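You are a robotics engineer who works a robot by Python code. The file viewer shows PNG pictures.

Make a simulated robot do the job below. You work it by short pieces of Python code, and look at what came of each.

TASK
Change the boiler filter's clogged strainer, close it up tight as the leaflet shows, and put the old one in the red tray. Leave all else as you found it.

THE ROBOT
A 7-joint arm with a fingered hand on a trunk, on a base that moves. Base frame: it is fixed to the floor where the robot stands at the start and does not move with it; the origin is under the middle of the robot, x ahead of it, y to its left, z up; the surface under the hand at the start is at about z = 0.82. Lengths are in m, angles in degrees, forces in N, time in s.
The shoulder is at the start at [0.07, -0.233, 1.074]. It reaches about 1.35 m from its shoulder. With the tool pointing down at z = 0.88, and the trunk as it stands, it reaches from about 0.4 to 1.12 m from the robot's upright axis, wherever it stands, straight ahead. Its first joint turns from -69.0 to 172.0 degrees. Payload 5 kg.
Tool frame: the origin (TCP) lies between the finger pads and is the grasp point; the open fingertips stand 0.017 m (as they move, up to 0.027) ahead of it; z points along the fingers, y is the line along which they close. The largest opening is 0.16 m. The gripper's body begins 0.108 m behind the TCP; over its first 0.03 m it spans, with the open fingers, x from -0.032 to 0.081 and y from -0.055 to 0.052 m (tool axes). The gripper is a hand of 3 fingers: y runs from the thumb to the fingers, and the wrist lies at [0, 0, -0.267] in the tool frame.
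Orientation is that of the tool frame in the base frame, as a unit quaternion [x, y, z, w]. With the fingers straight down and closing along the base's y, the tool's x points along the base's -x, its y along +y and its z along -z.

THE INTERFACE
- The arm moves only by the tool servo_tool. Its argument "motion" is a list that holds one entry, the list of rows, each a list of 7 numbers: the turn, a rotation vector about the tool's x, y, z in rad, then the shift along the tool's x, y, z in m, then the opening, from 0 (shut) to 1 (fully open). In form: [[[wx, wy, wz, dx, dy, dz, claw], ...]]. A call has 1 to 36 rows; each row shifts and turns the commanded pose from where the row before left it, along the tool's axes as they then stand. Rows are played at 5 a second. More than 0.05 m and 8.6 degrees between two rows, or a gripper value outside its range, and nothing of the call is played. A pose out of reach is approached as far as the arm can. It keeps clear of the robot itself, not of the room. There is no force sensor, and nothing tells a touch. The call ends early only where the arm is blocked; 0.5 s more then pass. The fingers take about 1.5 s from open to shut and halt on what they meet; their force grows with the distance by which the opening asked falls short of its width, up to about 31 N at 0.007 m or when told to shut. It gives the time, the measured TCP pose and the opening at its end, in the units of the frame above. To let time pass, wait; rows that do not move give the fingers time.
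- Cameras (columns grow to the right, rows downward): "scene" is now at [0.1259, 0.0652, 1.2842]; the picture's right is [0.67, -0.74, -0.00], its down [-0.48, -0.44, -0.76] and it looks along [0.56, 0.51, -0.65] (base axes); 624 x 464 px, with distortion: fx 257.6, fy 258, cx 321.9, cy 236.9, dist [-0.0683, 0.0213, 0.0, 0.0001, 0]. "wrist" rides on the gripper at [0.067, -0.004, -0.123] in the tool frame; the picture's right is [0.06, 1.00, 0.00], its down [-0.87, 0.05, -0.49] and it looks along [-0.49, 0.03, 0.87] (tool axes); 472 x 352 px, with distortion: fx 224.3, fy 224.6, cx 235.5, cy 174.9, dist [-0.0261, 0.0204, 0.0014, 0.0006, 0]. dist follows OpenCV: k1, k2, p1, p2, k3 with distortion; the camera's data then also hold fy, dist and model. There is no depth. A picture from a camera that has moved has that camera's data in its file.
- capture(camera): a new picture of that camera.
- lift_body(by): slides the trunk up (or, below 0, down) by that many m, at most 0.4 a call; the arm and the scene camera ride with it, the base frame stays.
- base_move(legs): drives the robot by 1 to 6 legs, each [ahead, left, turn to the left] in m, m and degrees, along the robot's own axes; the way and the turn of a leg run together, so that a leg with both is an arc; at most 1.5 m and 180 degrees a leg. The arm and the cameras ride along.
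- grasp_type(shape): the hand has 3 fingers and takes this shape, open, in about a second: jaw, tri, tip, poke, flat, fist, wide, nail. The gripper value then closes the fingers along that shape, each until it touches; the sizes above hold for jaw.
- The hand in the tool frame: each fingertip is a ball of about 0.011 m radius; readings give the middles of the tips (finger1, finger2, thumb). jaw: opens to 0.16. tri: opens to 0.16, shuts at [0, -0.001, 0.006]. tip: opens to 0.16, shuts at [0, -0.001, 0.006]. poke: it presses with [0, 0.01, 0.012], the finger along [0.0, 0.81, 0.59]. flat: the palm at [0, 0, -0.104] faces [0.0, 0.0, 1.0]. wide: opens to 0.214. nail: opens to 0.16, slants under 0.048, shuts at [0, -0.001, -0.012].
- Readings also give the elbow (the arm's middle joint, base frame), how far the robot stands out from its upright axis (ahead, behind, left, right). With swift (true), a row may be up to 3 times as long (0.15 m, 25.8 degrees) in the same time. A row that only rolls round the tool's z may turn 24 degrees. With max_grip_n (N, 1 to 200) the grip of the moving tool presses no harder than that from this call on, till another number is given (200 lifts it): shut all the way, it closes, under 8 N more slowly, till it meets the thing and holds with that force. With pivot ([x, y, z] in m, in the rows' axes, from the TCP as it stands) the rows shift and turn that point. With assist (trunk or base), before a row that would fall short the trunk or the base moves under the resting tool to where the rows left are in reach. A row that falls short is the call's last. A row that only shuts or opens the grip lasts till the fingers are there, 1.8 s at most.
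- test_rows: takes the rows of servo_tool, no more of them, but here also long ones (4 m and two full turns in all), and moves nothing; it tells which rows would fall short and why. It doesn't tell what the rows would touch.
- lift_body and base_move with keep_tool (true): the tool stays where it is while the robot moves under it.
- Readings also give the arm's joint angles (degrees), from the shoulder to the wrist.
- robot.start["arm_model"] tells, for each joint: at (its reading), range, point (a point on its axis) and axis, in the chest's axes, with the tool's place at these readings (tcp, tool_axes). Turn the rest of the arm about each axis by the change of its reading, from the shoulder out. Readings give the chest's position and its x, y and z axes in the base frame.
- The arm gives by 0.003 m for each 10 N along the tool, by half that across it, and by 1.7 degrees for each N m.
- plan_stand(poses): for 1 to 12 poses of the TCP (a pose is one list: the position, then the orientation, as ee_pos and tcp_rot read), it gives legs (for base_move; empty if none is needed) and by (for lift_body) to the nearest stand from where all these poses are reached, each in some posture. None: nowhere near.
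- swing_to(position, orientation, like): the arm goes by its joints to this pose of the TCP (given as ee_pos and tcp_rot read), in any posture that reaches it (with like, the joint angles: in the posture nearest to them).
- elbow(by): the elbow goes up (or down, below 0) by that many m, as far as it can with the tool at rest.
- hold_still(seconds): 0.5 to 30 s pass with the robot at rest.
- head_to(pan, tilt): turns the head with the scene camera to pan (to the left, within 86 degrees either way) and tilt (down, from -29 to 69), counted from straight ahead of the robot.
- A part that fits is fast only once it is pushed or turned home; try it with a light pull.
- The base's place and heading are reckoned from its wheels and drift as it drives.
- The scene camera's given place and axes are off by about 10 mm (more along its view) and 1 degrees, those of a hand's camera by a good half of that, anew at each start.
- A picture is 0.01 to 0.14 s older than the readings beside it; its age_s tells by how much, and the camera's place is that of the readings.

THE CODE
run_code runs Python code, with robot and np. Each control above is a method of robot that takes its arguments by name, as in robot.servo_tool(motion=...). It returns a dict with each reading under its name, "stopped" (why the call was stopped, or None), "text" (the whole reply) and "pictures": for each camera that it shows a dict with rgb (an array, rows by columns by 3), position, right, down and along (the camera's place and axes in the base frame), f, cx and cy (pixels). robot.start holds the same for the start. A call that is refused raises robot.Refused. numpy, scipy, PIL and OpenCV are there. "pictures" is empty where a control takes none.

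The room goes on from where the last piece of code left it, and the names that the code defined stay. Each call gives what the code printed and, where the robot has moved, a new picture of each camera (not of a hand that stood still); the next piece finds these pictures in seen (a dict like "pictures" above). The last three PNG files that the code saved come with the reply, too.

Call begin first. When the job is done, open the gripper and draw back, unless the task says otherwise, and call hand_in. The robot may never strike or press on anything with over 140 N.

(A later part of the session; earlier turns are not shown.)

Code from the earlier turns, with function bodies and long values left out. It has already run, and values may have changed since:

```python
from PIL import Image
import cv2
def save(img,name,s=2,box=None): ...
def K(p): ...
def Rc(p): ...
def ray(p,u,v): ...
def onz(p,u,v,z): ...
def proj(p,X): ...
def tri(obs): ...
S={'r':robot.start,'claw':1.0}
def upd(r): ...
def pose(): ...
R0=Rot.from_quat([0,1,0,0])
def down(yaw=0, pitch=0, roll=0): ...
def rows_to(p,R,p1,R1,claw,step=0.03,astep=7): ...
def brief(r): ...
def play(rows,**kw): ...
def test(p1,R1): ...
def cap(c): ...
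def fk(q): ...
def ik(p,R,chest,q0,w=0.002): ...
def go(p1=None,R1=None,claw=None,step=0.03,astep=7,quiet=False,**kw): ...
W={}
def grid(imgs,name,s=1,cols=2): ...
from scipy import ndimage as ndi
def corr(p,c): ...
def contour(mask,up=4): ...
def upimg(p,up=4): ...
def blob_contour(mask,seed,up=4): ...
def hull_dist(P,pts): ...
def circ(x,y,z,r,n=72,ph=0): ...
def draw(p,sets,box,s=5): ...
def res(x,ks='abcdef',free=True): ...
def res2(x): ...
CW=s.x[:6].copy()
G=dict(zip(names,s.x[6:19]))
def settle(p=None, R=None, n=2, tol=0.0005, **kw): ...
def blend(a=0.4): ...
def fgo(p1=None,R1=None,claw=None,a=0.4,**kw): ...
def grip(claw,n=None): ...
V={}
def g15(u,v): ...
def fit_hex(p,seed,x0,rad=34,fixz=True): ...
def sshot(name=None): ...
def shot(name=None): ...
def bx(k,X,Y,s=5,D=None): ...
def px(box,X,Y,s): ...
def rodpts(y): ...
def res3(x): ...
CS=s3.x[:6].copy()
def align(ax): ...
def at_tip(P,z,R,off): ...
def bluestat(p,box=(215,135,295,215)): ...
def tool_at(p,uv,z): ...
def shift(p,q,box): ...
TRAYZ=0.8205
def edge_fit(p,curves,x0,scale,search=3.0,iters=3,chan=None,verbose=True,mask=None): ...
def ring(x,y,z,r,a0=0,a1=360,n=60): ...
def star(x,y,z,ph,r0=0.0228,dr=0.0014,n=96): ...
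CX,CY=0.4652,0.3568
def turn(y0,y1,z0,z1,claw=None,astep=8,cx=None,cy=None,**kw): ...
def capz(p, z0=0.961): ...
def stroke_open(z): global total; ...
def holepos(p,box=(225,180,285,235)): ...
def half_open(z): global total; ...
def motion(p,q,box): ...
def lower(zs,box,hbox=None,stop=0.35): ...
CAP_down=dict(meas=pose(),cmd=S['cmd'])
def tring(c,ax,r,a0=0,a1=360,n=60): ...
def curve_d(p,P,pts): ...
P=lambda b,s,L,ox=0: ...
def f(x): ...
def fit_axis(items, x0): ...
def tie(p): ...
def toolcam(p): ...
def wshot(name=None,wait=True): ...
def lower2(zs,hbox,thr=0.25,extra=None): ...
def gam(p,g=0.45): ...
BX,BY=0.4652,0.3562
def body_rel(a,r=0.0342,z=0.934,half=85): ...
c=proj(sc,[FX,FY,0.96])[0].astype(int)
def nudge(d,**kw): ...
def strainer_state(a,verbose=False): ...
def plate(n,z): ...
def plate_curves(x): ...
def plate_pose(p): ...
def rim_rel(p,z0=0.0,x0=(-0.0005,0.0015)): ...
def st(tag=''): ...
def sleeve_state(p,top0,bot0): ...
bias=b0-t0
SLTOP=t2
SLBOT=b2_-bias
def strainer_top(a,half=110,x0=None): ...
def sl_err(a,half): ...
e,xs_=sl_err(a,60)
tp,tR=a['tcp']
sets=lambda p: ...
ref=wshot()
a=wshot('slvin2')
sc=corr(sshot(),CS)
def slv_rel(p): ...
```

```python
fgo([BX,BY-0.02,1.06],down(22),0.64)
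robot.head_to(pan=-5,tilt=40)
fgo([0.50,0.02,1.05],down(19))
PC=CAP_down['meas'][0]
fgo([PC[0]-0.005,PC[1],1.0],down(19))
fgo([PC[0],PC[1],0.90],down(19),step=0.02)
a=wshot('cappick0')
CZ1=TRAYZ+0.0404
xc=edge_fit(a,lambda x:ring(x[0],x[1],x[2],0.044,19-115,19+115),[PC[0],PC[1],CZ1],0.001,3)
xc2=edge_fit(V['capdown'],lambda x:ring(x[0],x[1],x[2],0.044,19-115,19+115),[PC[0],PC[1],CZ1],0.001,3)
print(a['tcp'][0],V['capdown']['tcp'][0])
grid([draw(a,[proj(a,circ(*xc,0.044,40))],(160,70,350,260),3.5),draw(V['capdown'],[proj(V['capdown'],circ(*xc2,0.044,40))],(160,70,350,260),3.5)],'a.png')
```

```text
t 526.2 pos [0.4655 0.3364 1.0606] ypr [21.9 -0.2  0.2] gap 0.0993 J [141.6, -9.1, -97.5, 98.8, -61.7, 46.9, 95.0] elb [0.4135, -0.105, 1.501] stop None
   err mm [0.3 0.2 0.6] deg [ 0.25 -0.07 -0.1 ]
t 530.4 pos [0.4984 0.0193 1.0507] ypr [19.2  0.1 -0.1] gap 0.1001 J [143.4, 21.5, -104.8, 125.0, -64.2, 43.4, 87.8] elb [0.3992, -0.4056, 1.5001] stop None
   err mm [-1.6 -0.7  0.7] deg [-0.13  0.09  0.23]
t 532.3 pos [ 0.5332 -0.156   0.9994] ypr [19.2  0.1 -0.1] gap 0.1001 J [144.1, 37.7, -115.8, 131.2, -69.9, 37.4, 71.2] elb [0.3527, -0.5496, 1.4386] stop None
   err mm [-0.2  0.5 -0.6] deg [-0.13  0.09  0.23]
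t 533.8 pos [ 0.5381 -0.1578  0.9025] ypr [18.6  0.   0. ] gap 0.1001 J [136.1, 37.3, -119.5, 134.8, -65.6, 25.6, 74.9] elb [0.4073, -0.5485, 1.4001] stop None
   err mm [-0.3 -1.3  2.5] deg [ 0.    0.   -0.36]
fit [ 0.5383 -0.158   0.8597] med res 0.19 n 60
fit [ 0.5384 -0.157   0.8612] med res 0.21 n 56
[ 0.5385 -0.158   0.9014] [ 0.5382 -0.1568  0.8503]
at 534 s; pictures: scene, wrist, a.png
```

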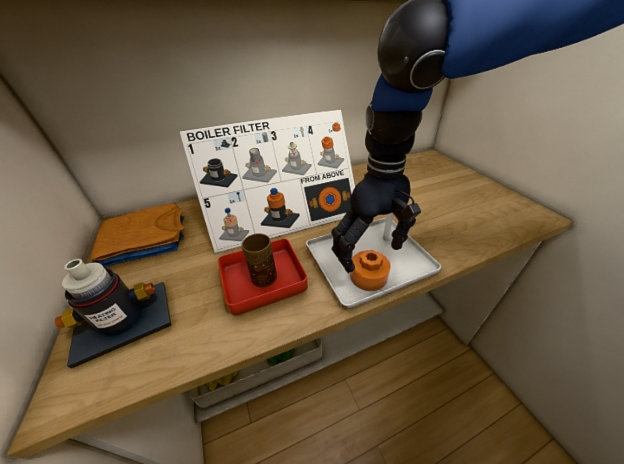

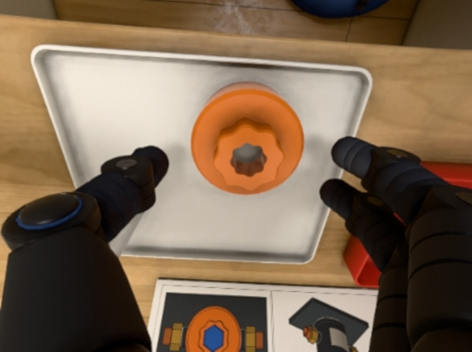

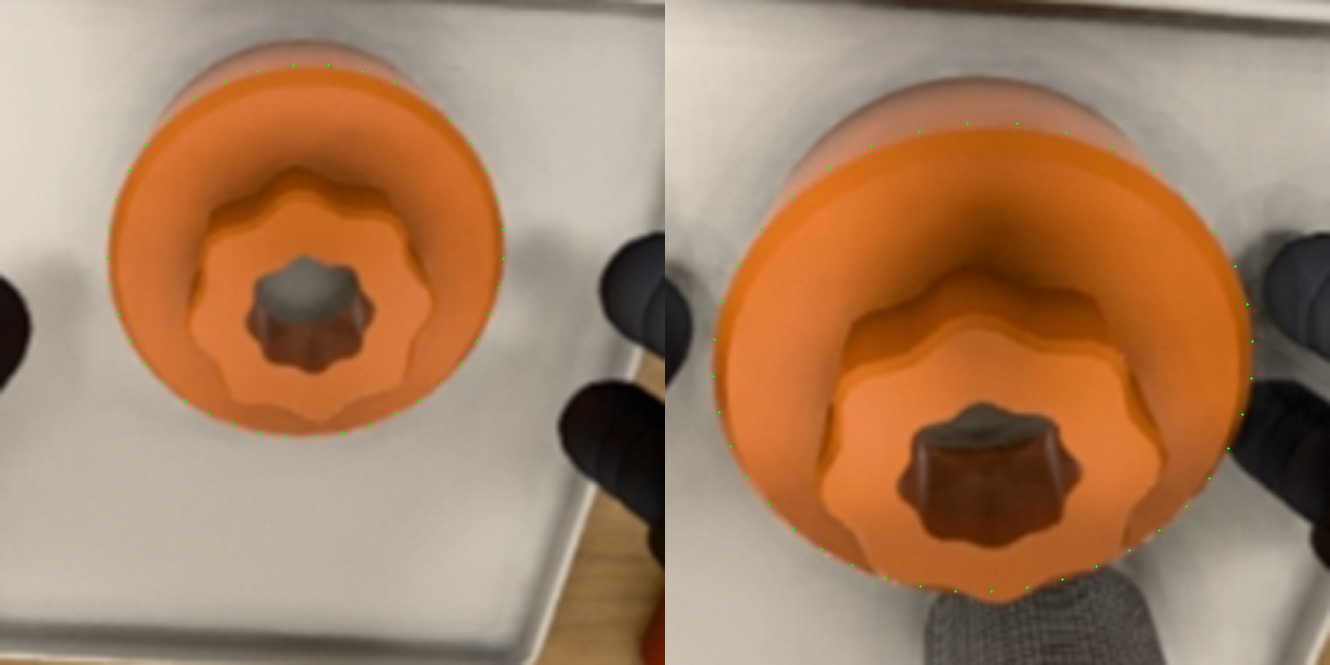

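```python
S['cmd']=(a['tcp'][0].copy(),S['cmd'][1])
go([xc[0],xc[1],0.8518],down(19),step=0.01)
grip(0.0,200)
a1=wshot('cappick1')
nudge([0,0,0.02]);a2=wshot('cappick2')
def cap_tool(p):
    t=toolcam(p)
    top=edge_fit(t,lambda x:ring(x[0],x[1],x[2],0.044,60,300),[0,0,-0.009],0.001,3,verbose=False)
    bot=edge_fit(t,lambda x:ring(x[0],x[1],top[2]+0.0404,0.044,-35,35,30),top[:2],0.001,2.5,verbose=False)
    return top,bot
for k in ('cap2','capheld','cappick1','cappick2'): print(k,*cap_tool(V[k]))
fgo(S['cmd'][0]+[-0.01,0,0.18],step=0.02)
robot.head_to(pan=38,tilt=35)
fgo([0.48,0.15,1.07],down(22))
fgo([BX,BY,1.06],down(25))
fgo([BX,BY,1.025],down(25),step=0.01)
a=wshot('capon0');sc=corr(sshot(),CS);pp=plate_pose(a);top,bot=cap_tool(a);print(pp,top,bot,a['tcp'][0])
tp,tR=a['tcp']
sets=lambda p:[proj(p,circ(*(tp+tR.apply(top)),0.044,40)),proj(p,circ(*(tp+tR.apply(np.r_[bot,top[2]+0.0404])),0.044,40)),proj(p,circ(0.4668+pp[0],0.356+pp[1],0.9845,0.012,20))]
grid([draw(sc,sets(sc),(c[0]-60,c[1]-75,c[0]+60,c[1]+45),6),draw(a,sets(a)+[proj(a,plate_curves(pp)[0])],(130,20,370,260),3)],'a.png')
```

```text
t 535.7 pos [ 0.5392 -0.1577  0.8529] ypr [18.6  0.   0. ] gap 0.1001 J [132.0, 36.6, -121.4, 135.6, -64.0, 19.8, 75.6] elb [0.4316, -0.5414, 1.3737] stop None
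   err mm [0.9 0.3 1.1] deg [ 0.    0.   -0.36]
t 537.6 pos [ 0.5394 -0.1576  0.8527] ypr [18.6  0.   0. ] gap 0.0754 J [132.0, 36.6, -121.4, 135.6, -64.0, 19.8, 75.6] elb [0.4337, -0.5453, 1.3708] stop None
   tips [[0.0145, 0.0481, 0.0057], [-0.0149, 0.0457, 0.0065], [-0.0002, -0.0501, 0.0047]]
cap2 [-0.0017  0.0011 -0.0116] [-0.0001  0.0016]
capheld [-0.0003  0.0001 -0.0097] [-0.0004 -0.0004]
cappick1 [ 0.0012 -0.0007 -0.0088] [ 0.0012 -0.0009]
cappick2 [ 0.0011 -0.0007 -0.0088] [ 0.001  -0.0009]
t 542.1 pos [ 0.5288 -0.1571  1.053 ] ypr [18.6 -0.1 -0. ] gap 0.0752 J [148.0, 37.6, -114.6, 128.7, -72.3, 42.6, 69.2] elb [0.3305, -0.5476, 1.4601] stop None
   err mm [0.5 0.9 1.2] deg [ 0.02 -0.11 -0.36]
t 546.9 pos [0.4798 0.1505 1.0684] ypr [22.  -0.1  0.1] gap 0.0752 J [142.8, 9.1, -99.9, 116.3, -62.1, 45.2, 92.1] elb [0.4149, -0.2863, 1.5178] stop None
   err mm [-0.2  0.5 -1.6] deg [ 0.13 -0.09  0.01]
t 548.9 pos [0.4646 0.3578 1.0599] ypr [25.2  0.1 -0.1] gap 0.0751 J [142.6, -11.7, -98.5, 96.0, -60.5, 48.4, 91.8] elb [0.4033, -0.0811, 1.5035] stop None
   err mm [-0.6  1.6 -0.1] deg [-0.14  0.09  0.18]
t 550.8 pos [0.4651 0.356  1.0247] ypr [25.2 -0.2 -0. ] gap 0.0751 J [139.9, -11.7, -98.7, 98.5, -59.9, 44.4, 93.6] elb [0.4237, -0.0839, 1.4851] stop None
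   err mm [-0.1 -0.2 -0.3] deg [ 0.05 -0.22  0.18]
[-0.0016 -0.0003  0.004 ] [ 0.0012 -0.0008 -0.0088] [ 0.001 -0.001] [0.4654 0.3562 1.0241]
at 551 s; pictures: scene, wrist, a.png
```

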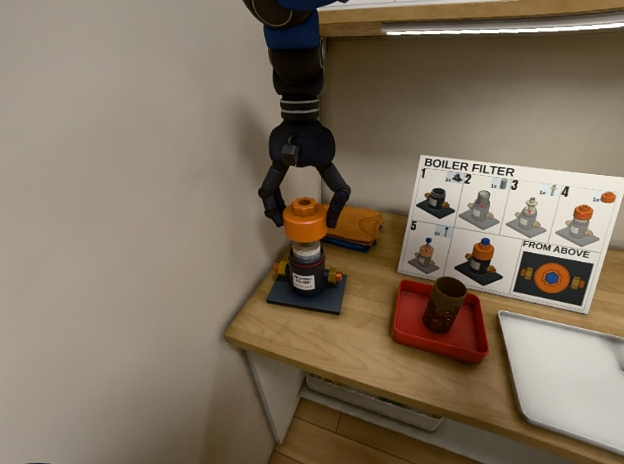

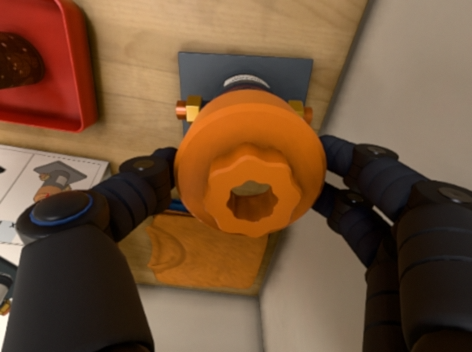

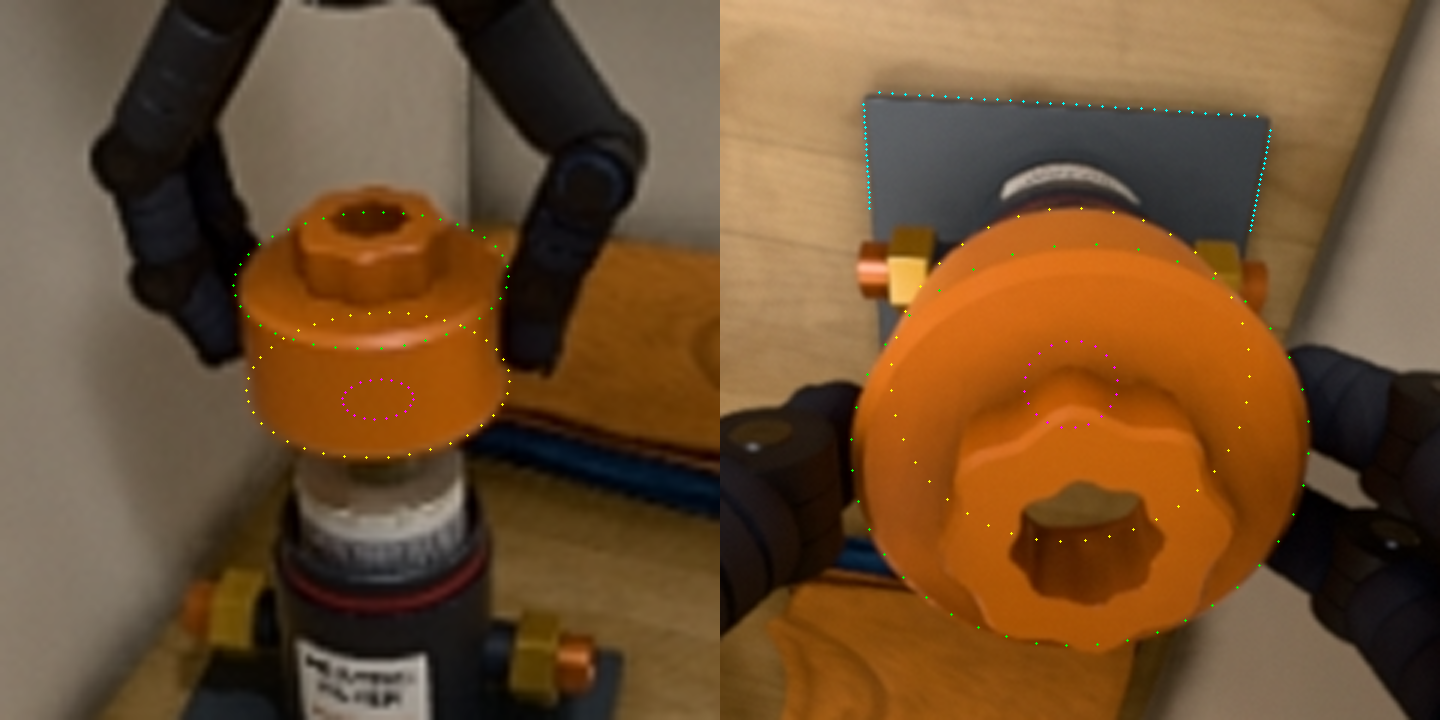

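```python
def cap_rel(p):
    top,bot=cap_tool(p);tp,tR=p['tcp'];pp=plate_pose(p);return tp+tR.apply(top)-pp,top,bot
for k in ('cap1','cap2','cap3'): print(k,cap_rel(V[k]))
CAP_TIGHT=cap_rel(V['cap1'])[0]
TG=np.array([0.4668,0.3565])
w,top,bot=cap_rel(a);print(w)
nudge([*(TG-w[:2]),-0.033]);a=wshot();w,top,bot=cap_rel(a);print(w,a['tcp'][0])
nudge([*(0.7*(TG-w[:2])),-0.004]);ref=wshot();w,top,bot=cap_rel(ref);print(w,ref['tcp'][0])
for i in range(16):
    nudge([0,0,-0.002]);a=wshot();w,top,bot=cap_rel(a);h=motion(ref,a,(190,100,320,180))
    print('cmd',S['cmd'][0][2].round(4),'tcp',a['tcp'][0],'cap',w,'held',h.round(2))
    if np.hypot(*h)>0.35: break
sc=corr(sshot(),CS)
grid([draw(sc,[],(c[0]-60,c[1]-65,c[0]+60,c[1]+55),6),draw(a,[],(160,80,340,260),4)],'a.png')
```

```text
cap1 (array([0.4689, 0.3567, 0.9562]), array([-0.002 ,  0.0009, -0.0108]), array([-0.0002,  0.0017]))
cap2 (array([0.4688, 0.3567, 0.9565]), array([-0.0017,  0.0011, -0.0116]), array([-0.0001,  0.0016]))
cap3 (array([0.4717, 0.3565, 0.9508]), array([-0.0043, -0.0001, -0.0074]), array([-0.0045, -0.004 ]))
[0.4662 0.3552 1.0289]
[0.4662 0.358  0.9959] [0.4649 0.3581 0.9912]
[0.4672 0.3561 0.9915] [0.4665 0.3563 0.9871]
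cmd 0.9859 tcp [0.466  0.3555 0.9855] cap [0.4674 0.3557 0.9894] held [0.07 0.17]
cmd 0.9839 tcp [0.4656 0.3561 0.9841] cap [0.4668 0.3557 0.9882] held [-0.13  0.31]
cmd 0.9819 tcp [0.4669 0.3557 0.9812] cap [0.4672 0.3552 0.9858] held [-0.01  0.32]
cmd 0.9799 tcp [0.4662 0.3545 0.9799] cap [0.4674 0.3545 0.9834] held [0.04 0.4 ]
at 558 s; pictures: scene, wrist, a.png
```

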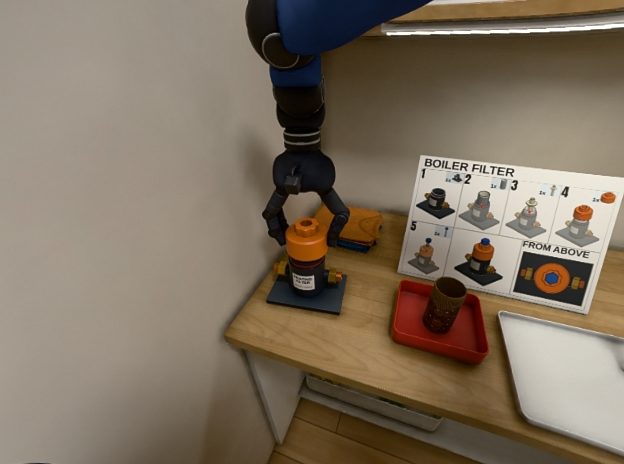

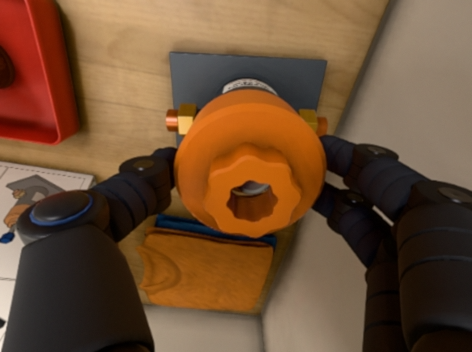

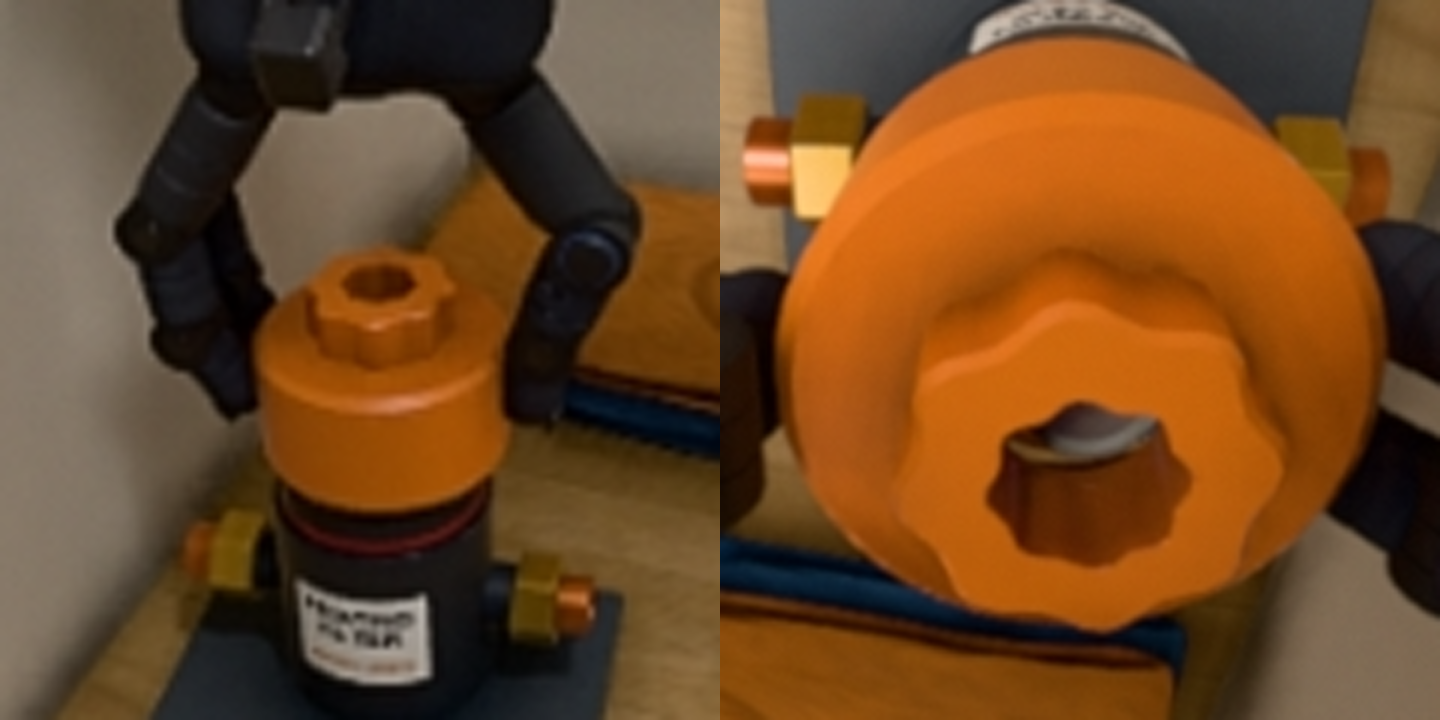

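```python
nudge([-0.0006,0.002,0]);a=wshot();w,top,bot=cap_rel(a);print(w,top)
ims=[draw(gam(a,0.7),[],(220,165,290,235),6)]
for i in range(5):
    nudge([*(0.5*(np.array([0.4670,0.3565])-w[:2])),-0.002]);a=wshot();w,top,bot=cap_rel(a)
    print('cmd',S['cmd'][0][2].round(4),'tcp',a['tcp'][0],'cap',w,'tool',top);ims.append(draw(gam(a,0.7),[],(220,165,290,235),6))
    if a['tcp'][0][2]-S['cmd'][0][2]>0.002: break
grid(ims,'a.png',1,3)
```

```text
[0.4666 0.3571 0.9831] [ 0.0006 -0.0008 -0.0088]
cmd 0.9779 tcp [0.4673 0.357  0.977 ] cap [0.4674 0.3564 0.9809] tool [ 0.0007 -0.0008 -0.0089]
cmd 0.9759 tcp [0.4661 0.3576 0.9746] cap [0.4666 0.3569 0.9789] tool [ 0.0009 -0.0007 -0.0089]
cmd 0.9739 tcp [0.4657 0.3556 0.9728] cap [0.4668 0.3562 0.977 ] tool [ 0.0007 -0.0008 -0.0088]
cmd 0.9719 tcp [0.4671 0.3575 0.9703] cap [0.4672 0.3571 0.9745] tool [ 0.0008 -0.0008 -0.009 ]
cmd 0.9699 tcp [0.4661 0.3565 0.969 ] cap [0.4664 0.3565 0.9732] tool [ 0.0007 -0.0008 -0.009 ]
at 565 s; pictures: scene, wrist, a.png
```

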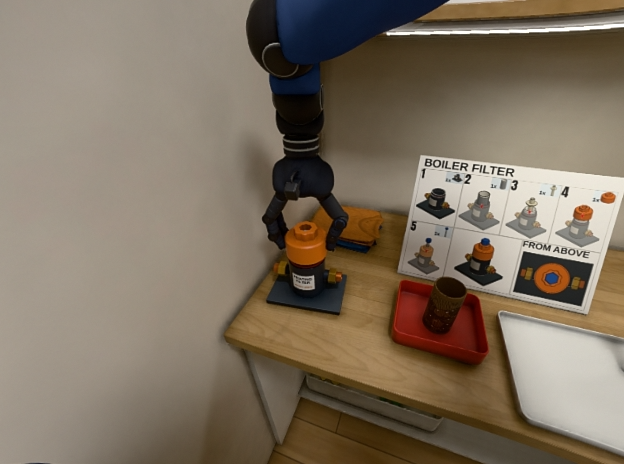

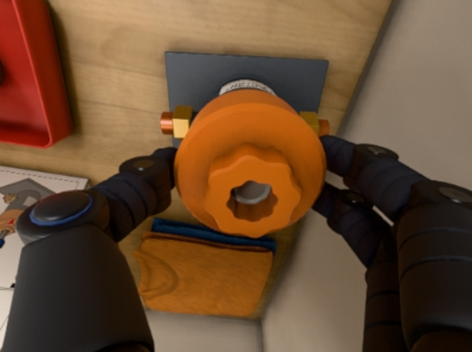

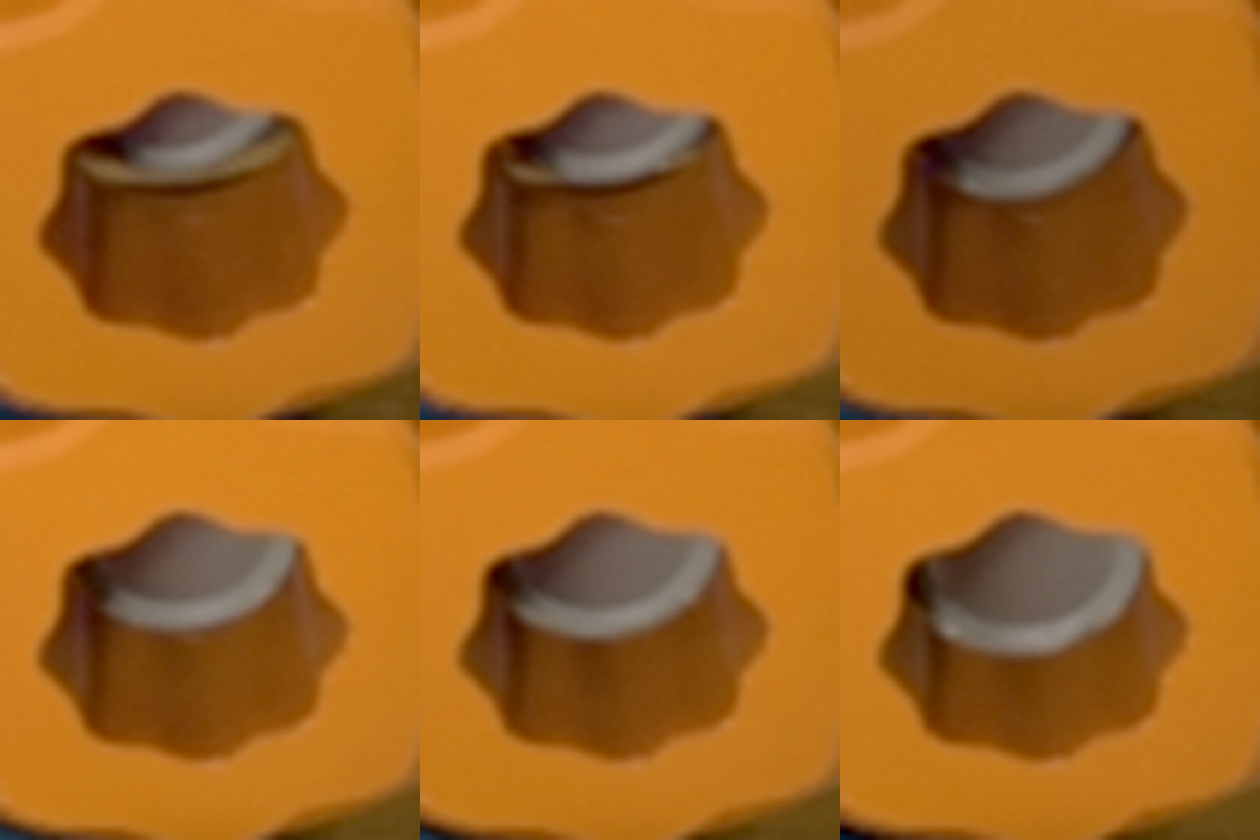

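```python
ims=[]
for i in range(8):
    nudge([*(0.4*(np.array([0.4672,0.3567])-w[:2])),-0.0018]);a=wshot();wz=w[2];w,top,bot=cap_rel(a)
    print('cmd',S['cmd'][0][2].round(4),'tcp',a['tcp'][0],'cap',w,'above tight mm',round((w[2]-0.9563)*1000,1),'tool',top);ims.append(draw(gam(a,0.7),[],(220,165,290,235),5))
    if wz-w[2]<0.0006 and a['tcp'][0][2]-S['cmd'][0][2]>0.0005: break
grid(ims,'a.png',1,4)
```

```text
cmd 0.9681 tcp [0.4663 0.3567 0.967 ] cap [0.4671 0.3568 0.9713] above tight mm 15.0 tool [ 0.0008 -0.0008 -0.009 ]
cmd 0.9663 tcp [0.4662 0.357  0.9662] cap [0.4666 0.3559 0.9706] above tight mm 14.3 tool [ 0.0009 -0.001  -0.0092]
cmd 0.9645 tcp [0.4666 0.3581 0.9638] cap [0.4668 0.3571 0.9679] above tight mm 11.6 tool [ 0.0009 -0.0011 -0.0093]
cmd 0.9627 tcp [0.4658 0.3576 0.9628] cap [0.4668 0.3569 0.9665] above tight mm 10.2 tool [ 0.0009 -0.0011 -0.0092]
cmd 0.9609 tcp [0.4666 0.3579 0.9606] cap [0.4669 0.3578 0.9648] above tight mm 8.5 tool [ 0.0008 -0.0007 -0.0092]
cmd 0.9591 tcp [0.4667 0.3579 0.9604] cap [0.4669 0.3578 0.9648] above tight mm 8.5 tool [ 0.0008 -0.0006 -0.0094]
at 571 s; pictures: scene, wrist, a.png
```

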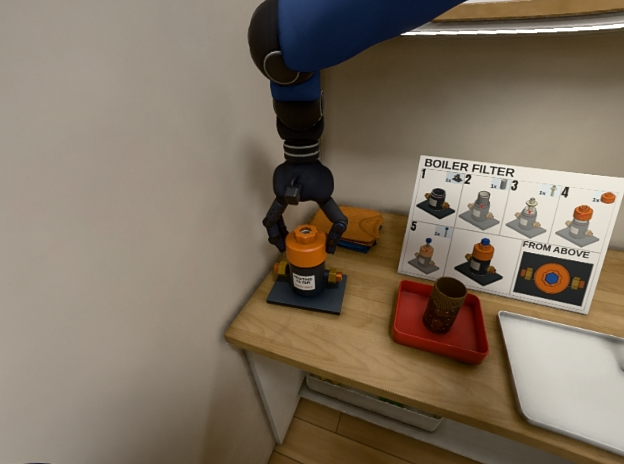

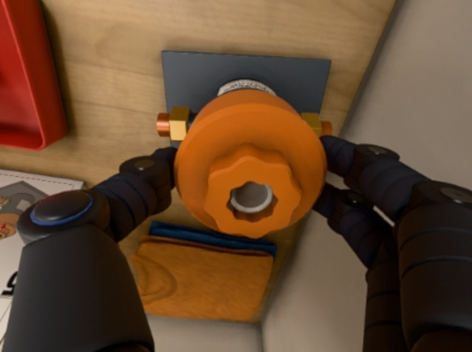

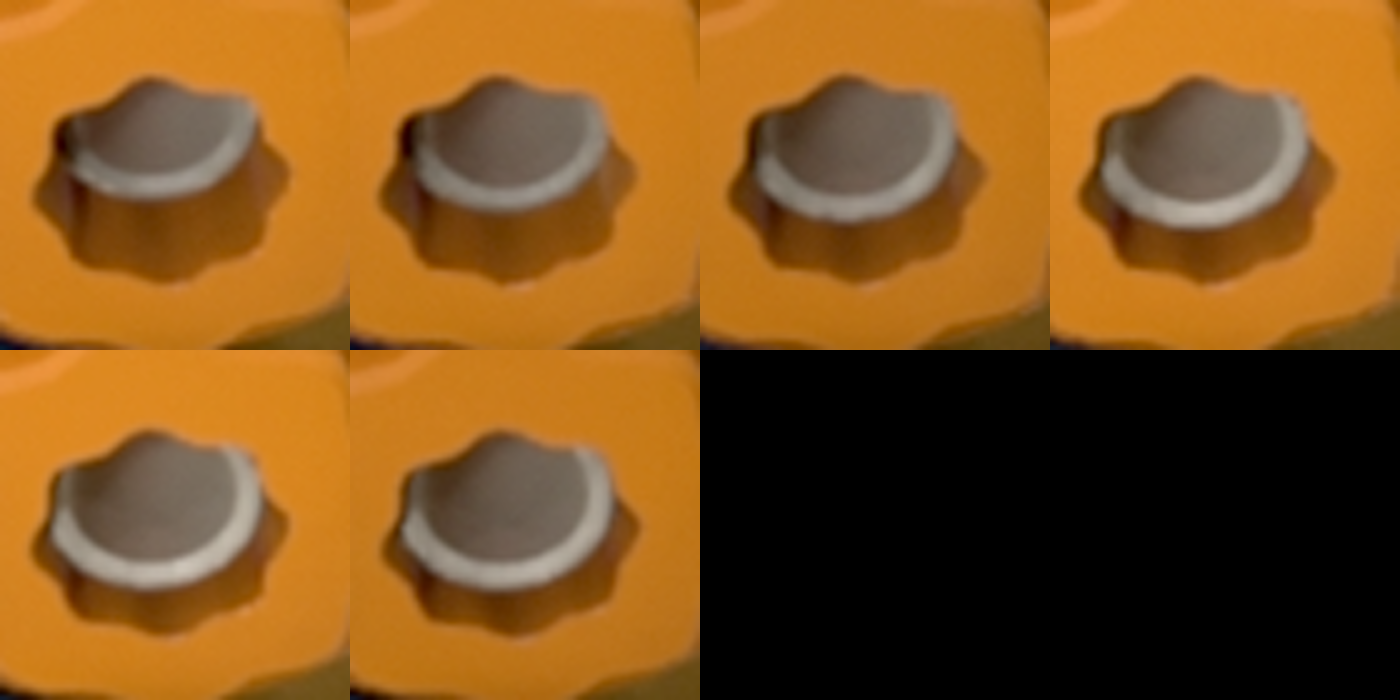

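```python
off=np.array([0.0008,-0.0007,0]);axis=S['cmd'][0]+S['cmd'][1].apply(off);print(axis)
def turn2(y0,y1,z0,z1,off,astep=8,n=None):
    n=n or max(1,int(np.ceil(abs(y1-y0)/32)));rows=[];p,R=S['cmd']
    for i in range(1,n+1):
        R1=down(y0+(y1-y0)*i/n);p1=np.array([axis[0],axis[1],z0+(z1-z0)*i/n])-R1.apply(off);rows+=rows_to(p,R,p1,R1,S['claw'],0.03,astep);p,R=p1,R1
    r=play(rows)
    if r['stopped']: S['cmd']=pose();print(r['text'])
    else: S['cmd']=(p,R)
    pm,Rm=pose();print('turn->',y1,'z',pm[2],'err mm',((pm-p)*1000).round(1),'deg',np.degrees((Rm*R.inv()).as_rotvec()).round(2),'gap',r['finger_gap'])
turn2(25,185,0.9595,0.9595,off);a1=wshot()
turn2(185,105,0.9585,0.958,off);a2=wshot()
turn2(105,25,0.958,0.957,off);a3=wshot();print(cap_rel(a3))
nudge([0,0,0.006]);a4=wshot();print(cap_rel(a4),a4['tcp'][0],S['cmd'][0])
nudge([0,0,-0.0045])
grid([draw(q,[],(160,80,340,260),3) for q in (a1,a2,a3,a4)],'a.png')
```

```text
[0.4664 0.3564 0.9591]
turn-> 185 z 0.9624 err mm [-4.3  4.8  2.9] deg [-1.11 -0.85  0.27] gap 0.0001
turn-> 105 z 0.9578 err mm [ 0.8  1.2 -0.2] deg [ 0.11 -0.23  0.11] gap 0.0001
turn-> 25 z 0.9613 err mm [-1.8  4.5  4.3] deg [-1.71 -0.73  0.29] gap 0.0001
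(array([0.4674, 0.3592, 0.97  ]), array([-0.0004, -0.0011, -0.0088]), array([-0.0015,  0.0004]))
(array([0.4655, 0.3576, 0.9717]), array([-0.0006, -0.0005, -0.0082]), array([-0.0014,  0.001 ])) [0.4649 0.3596 0.9647] [0.4669 0.3574 0.963 ]
at 585 s; pictures: scene, wrist, a.png
```

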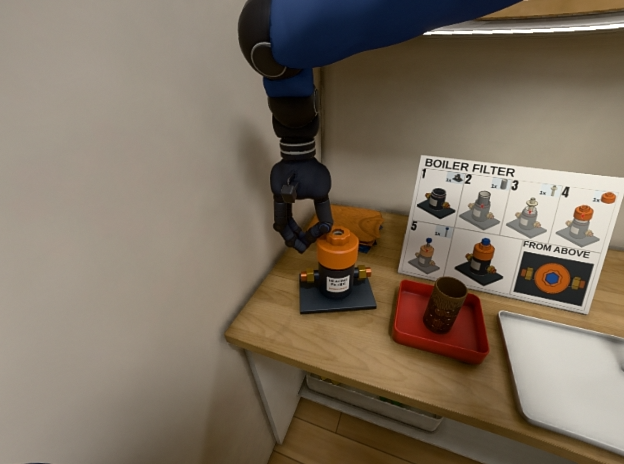

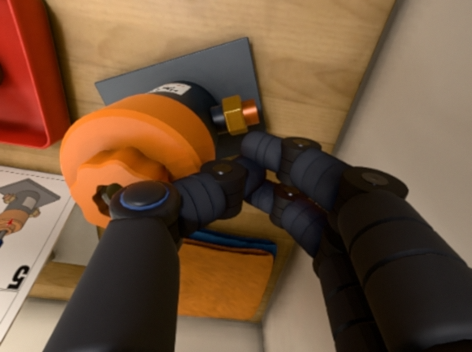

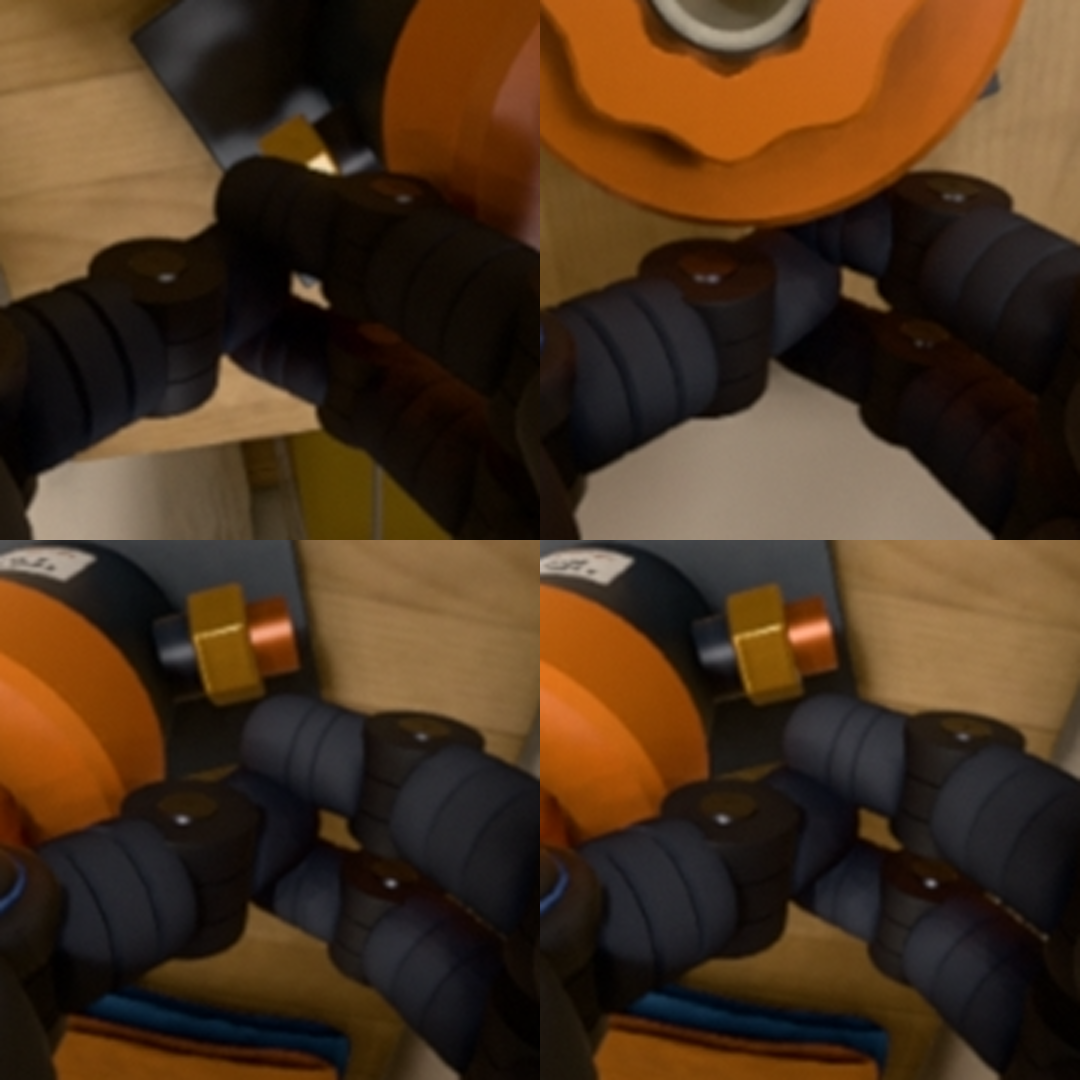

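```python
go(S['cmd'][0]+[-0.002,0.006,0.02],step=0.008)
fgo(S['cmd'][0]+[0,0,0.08],step=0.015,a=0.7)
grip(0.64)
sc=corr(sshot(),CS)
fgo([0.475,0.29,1.05],down(10))
a=wshot('moved0');sc=corr(sshot(),CS)
save(sc['rgb'],'a.png',6,(260,190,420,330));save(a['rgb'],'b.png',4,(130,20,370,240))
```

```text
t 588.1 pos [0.465  0.3615 0.9786] ypr [24.8 -0.2 -0.2] gap 0.0001 J [130.2, -13.1, -93.6, 98.2, -69.8, 36.2, 91.7] elb [0.4828, -0.0678, 1.4232] stop None
   err mm [ 0.1 -1.9  0.1] deg [-0.06 -0.25 -0.18]
t 589.7 pos [0.4662 0.3629 1.0598] ypr [24.8 -0.1 -0. ] gap 0.0001 J [138.0, -12.0, -93.9, 94.5, -68.8, 44.8, 88.8] elb [0.4353, -0.0788, 1.4752] stop None
   err mm [ 1.3 -0.5  1.3] deg [ 0.02 -0.11 -0.18]
t 591.2 pos [0.4664 0.3628 1.0595] ypr [24.8 -0.1 -0. ] gap 0.1006 J [138.0, -12.0, -93.9, 94.5, -68.8, 44.9, 88.8] elb [0.4353, -0.0788, 1.4752] stop None
   tips [[0.015, 0.0609, 0.0071], [-0.0147, 0.0608, 0.0068], [-0.0003, -0.0626, 0.0052]]
t 592.4 pos [0.4731 0.2899 1.0506] ypr [ 9.9 -0.   0.2] gap 0.1006 J [136.1, -4.4, -93.5, 103.5, -68.9, 42.3, 104.8] elb [0.4616, -0.1499, 1.4767] stop None
   err mm [-1.9 -0.1  0.6] deg [ 0.23  0.02 -0.13]
at 593 s; pictures: scene, wrist, a.png, b.png
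```

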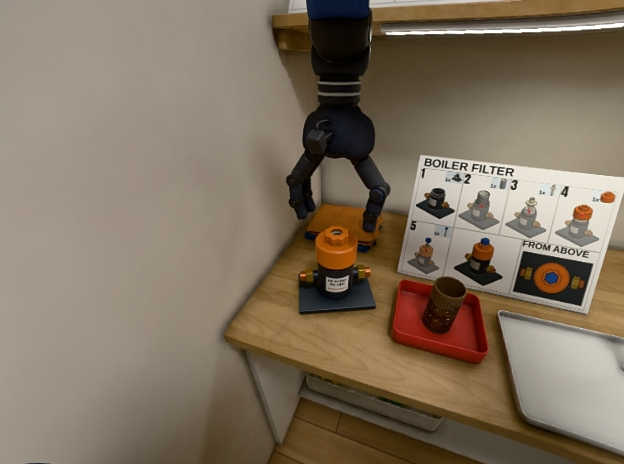

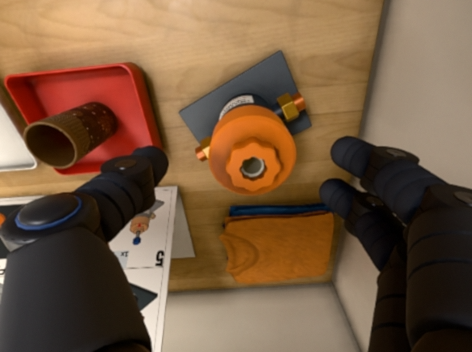

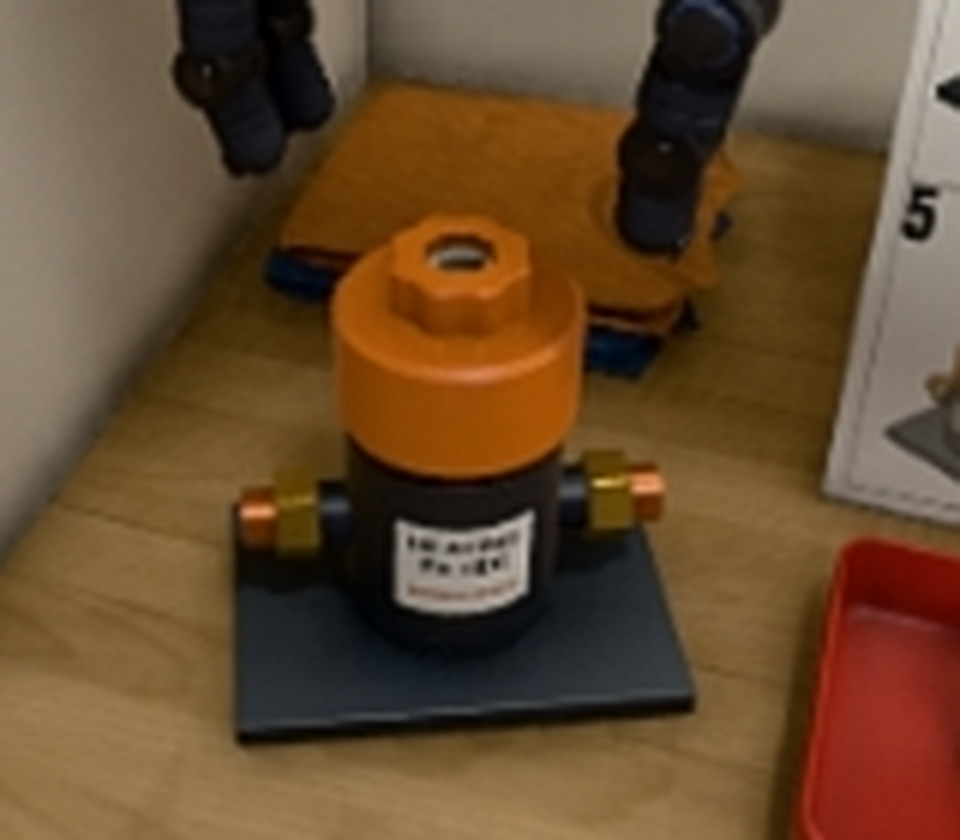

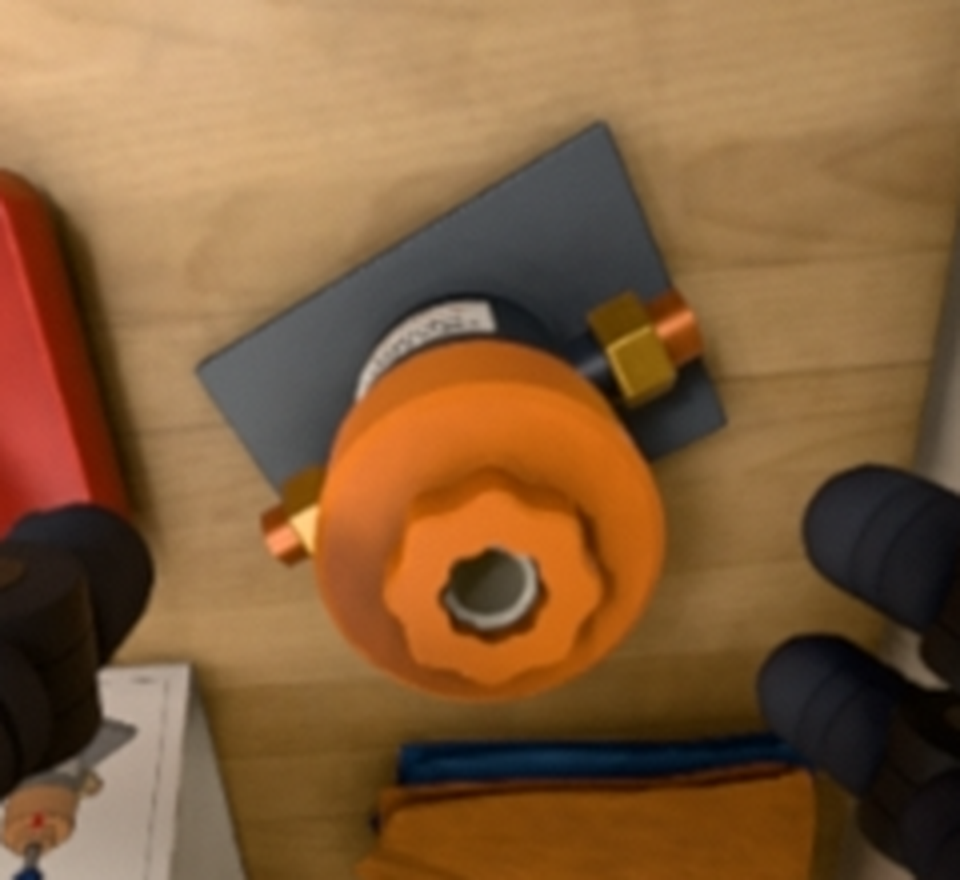

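```python
ORIG=dict(xy=np.array([0.4652,0.3565]),yaw=np.degrees(G['pyaw']))
def plate_pts(x):
    u_=np.array([np.cos(x[3]),np.sin(x[3]),0]);v_=np.array([-u_[1],u_[0],0]);o_=np.array([x[0],x[1],x[2]])
    return {n:o_+u_*0.0605*(1 if n[0]=='B' else -1)+v_*0.0862*(1 if n[1]=='L' else -1) for n in ('FR','FL','BR','BL')}
def plate_fit(p,x0,search=3,verbose=True):
    hsv=cv2.cvtColor(p['rgb'],cv2.COLOR_RGB2HSV).astype(float);I=p['rgb'].astype(float)
    def curves(x):
        c_=plate_pts(x);P_=[];Q_=[]
        for A,B in (('FR','FL'),('FL','BL'),('BL','BR'),('BR','FR')):
            tt=np.linspace(0.03,0.97,40)[:,None];P_.append(c_[A]+(c_[B]-c_[A])*tt);Q_.append(c_[A]+(c_[B]-c_[A])*(tt+0.01))
        return np.concatenate(P_),np.concatenate(Q_)
    cen=proj(p,x0[:3])[0]
    def mask(uv):
        d=uv-cen;d/=np.linalg.norm(d,axis=1)[:,None];ok=np.ones(len(uv))
        for sgn in (1,-1):
            q=np.round(uv+sgn*d*(search+1)).astype(int);ins=(q[:,0]>1)&(q[:,0]<I.shape[1]-2)&(q[:,1]>1)&(q[:,1]<I.shape[0]-2);q=np.clip(q,0,[I.shape[1]-1,I.shape[0]-1]);col=I[q[:,1],q[:,0]]
            if sgn==1: ok*=ins*(col[:,0]>60)*(col[:,1]>0.66*col[:,0])*(col[:,2]<0.8*col[:,0])*(col[:,2]>0.25*col[:,0])
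            else: ok*=ins*(col[:,2]>0.85*col[:,0])
        return ok
    x=edge_fit(p,curves,x0,[.001,.001,.001,.01],search,verbose=verbose,mask=mask,iters=4);return x
bb=(130,20)
cs=[onz(a,*px(bb,*q,4),0.828) for q in ((196,371),(604,121),(727,424))];print(cs)
cen=(cs[0]+cs[2])/2;d=cs[2]-cs[1];x0=np.array([cen[0],cen[1],0.828,np.arctan2(d[1],d[0])])
PL=plate_fit(a,x0);print(PL,np.degrees(PL[3]))
for k in ('cap0','empty2','slvin2','a'):
    q=V[k] if k in V else corr(W[k],CW);x=plate_fit(q,np.array([0.464,0.356,0.828,np.radians(25.7)]),verbose=False);print(k,x[:3],np.degrees(x[3]))
xc=edge_fit(a,lambda x:ring(x[0],x[1],x[2],0.044,10-115,10+115),[PL[0]+0.002,PL[1],0.969],0.001,3)
def star_phase(p,cx,cy,ztop):
    # phase (deg, mod 45) of the star's lobes from the hole's or outer outline
    t=np.radians(np.arange(0,360,1.0));I=cv2.GaussianBlur(p['rgb'].astype(np.float32),(0,0),0.5);best=[]
    for ph in np.arange(0,45,1.0):
        sc_=0
        for r0,dr in ((0.0232,0.0013),):
            r=r0+dr*np.cos(8*(t-np.radians(ph)));f=lambda r:proj(p,np.c_[cx+r*np.cos(t),cy+r*np.sin(t),np.full(len(t),ztop)])
            A=f(r-0.0005);B=f(r+0.0005)
            sa=np.stack([ndi.map_coordinates(I[...,c],[A[:,1],A[:,0]],order=1) for c in range(3)],1);sb=np.stack([ndi.map_coordinates(I[...,c],[B[:,1],B[:,0]],order=1) for c in range(3)],1)
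            sc_+=np.sqrt(np.linalg.norm(sa-sb,axis=1)).mean()
        best.append(sc_)
    best=np.array(best);z=(best*np.exp(1j*8*np.radians(np.arange(45.)))).sum();return (np.degrees(np.angle(z))/8)%45
print('phase now',star_phase(a,xc[0],xc[1],xc[2]+0.0215),'orig',star_phase(V['cap0'],0.4657,0.3578,0.9825))
grid([draw(a,[proj(a,list(plate_pts(PL).values())),proj(a,circ(*xc,0.044,40)),proj(a,star(xc[0],xc[1],xc[2]+0.0215,np.radians(star_phase(a,xc[0],xc[1],xc[2]+0.0215)))[0])],(160,40,330,210),5)],'a.png',1,1)
```

```text
[array([0.5114, 0.1997, 0.828 ]), array([0.3949, 0.3234, 0.828 ]), array([0.4826, 0.405 , 0.828 ])]
fit [0.4958 0.3012 0.8283 0.7483] med res 0.2 n 90
[0.4958 0.3012 0.8283 0.7483] 42.87712741489057
cap0 [0.4638 0.3574 0.829 ] 25.886106775929395
empty2 [0.4639 0.3558 0.8284] 26.122160635725567
slvin2 [0.4629 0.3554 0.8289] 26.264226096710512
a [0.4626 0.3576 0.8316] 25.802448072020585
fit [0.4985 0.3024 0.9677] med res 0.28 n 60
phase now 15.208938246664077 orig 3.6396069426192073
at 593 s; pictures: a.png
```

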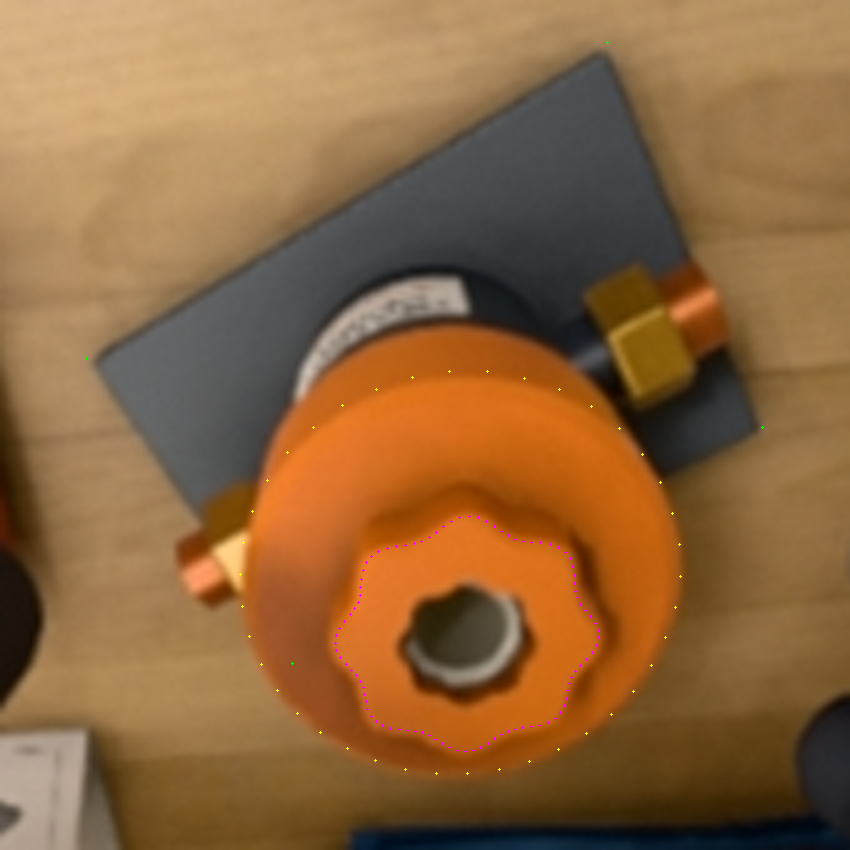

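```python
axis=np.array([0.4968,0.3022,0]);Z0=np.zeros(3)
def yaw_now(): return (pose()[1]*R0.inv()).as_euler('ZYX',degrees=True)[0]
def check(tag=''):
    a=wshot();x=plate_fit(a,PL,verbose=False);t=toolcam(a)
    top=edge_fit(t,lambda x:ring(x[0],x[1],x[2],0.044,60,300),[0,0,-0.011],0.001,3,verbose=False)
    ph=star_phase(t,top[0],top[1],top[2]-0.0215)
    ft=np.array(S['r']['fingertips'])[:,1]
    print(tag,'yaw',round(yaw_now(),1),'tcp',a['tcp'][0],'cmdz',S['cmd'][0][2].round(4),'tips',ft,'cap in hand',(top*1000).round(1),'ph',round(ph,1),'plate',x[:3],round(np.degrees(x[3]),1),'cap z',round(a['tcp'][0][2]-top[2],4))
    ok=abs(ft[0]-ft[1])<0.005 and S['r']['finger_gap']>0.072 and abs(np.degrees(x[3]-PL[3]))<1.5
    return ok,a,ph,x
fgo([axis[0],axis[1],1.03],down(95),0.67,astep=8)
fgo([axis[0],axis[1],1.03],down(180),astep=8)
fgo([axis[0],axis[1],0.957],down(180),step=0.015)
ok,a,ph,x=check('open')
top=edge_fit(toolcam(a),lambda x:ring(x[0],x[1],x[2],0.044,60,300),[0,0,-0.011],0.001,3,verbose=False)
Image.fromarray(draw(a,[proj(a,list(plate_pts(x).values())),proj(toolcam(a),circ(*top,0.044,40))],(110,0,390,260),4)).save('a.png')
```

```text
t 595.7 pos [0.496  0.3024 1.0293] ypr [95.1  0.4  0.3] gap 0.106 J [143.5, -7.3, -105.0, 102.3, -53.3, 46.7, 22.9] elb [0.4051, -0.1265, 1.5114] stop None
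   err mm [-0.8  0.2 -0.7] deg [-0.42  0.23  0.11]
t 598.3 pos [0.4974 0.3029 1.0287] ypr [-179.8    0.2    0.2] gap 0.106 J [153.7, -10.2, -116.0, 104.0, -32.0, 50.6, -53.2] elb [0.3272, -0.0999, 1.5566] stop None
   err mm [ 0.6  0.7 -1.3] deg [-0.23 -0.23  0.23]
t 599.7 pos [0.4954 0.3009 0.9565] ypr [-180.    -0.2   -0.1] gap 0.106 J [149.3, -12.2, -117.5, 107.1, -30.5, 43.4, -51.1] elb [0.3619, -0.081, 1.5293] stop None
   err mm [-1.4 -1.3 -0.5] deg [0.11 0.23 0.  ]
open yaw -180.0 tcp [0.4961 0.301  0.9556] cmdz 0.9568 tips [ 0.0641  0.0637 -0.0659] cap in hand [ -0.2  -1.2 -13.8] ph 30.0 plate [0.4973 0.3027 0.8279] 43.0 cap z 0.9693
at 600 s; pictures: scene, wrist, a.png
```

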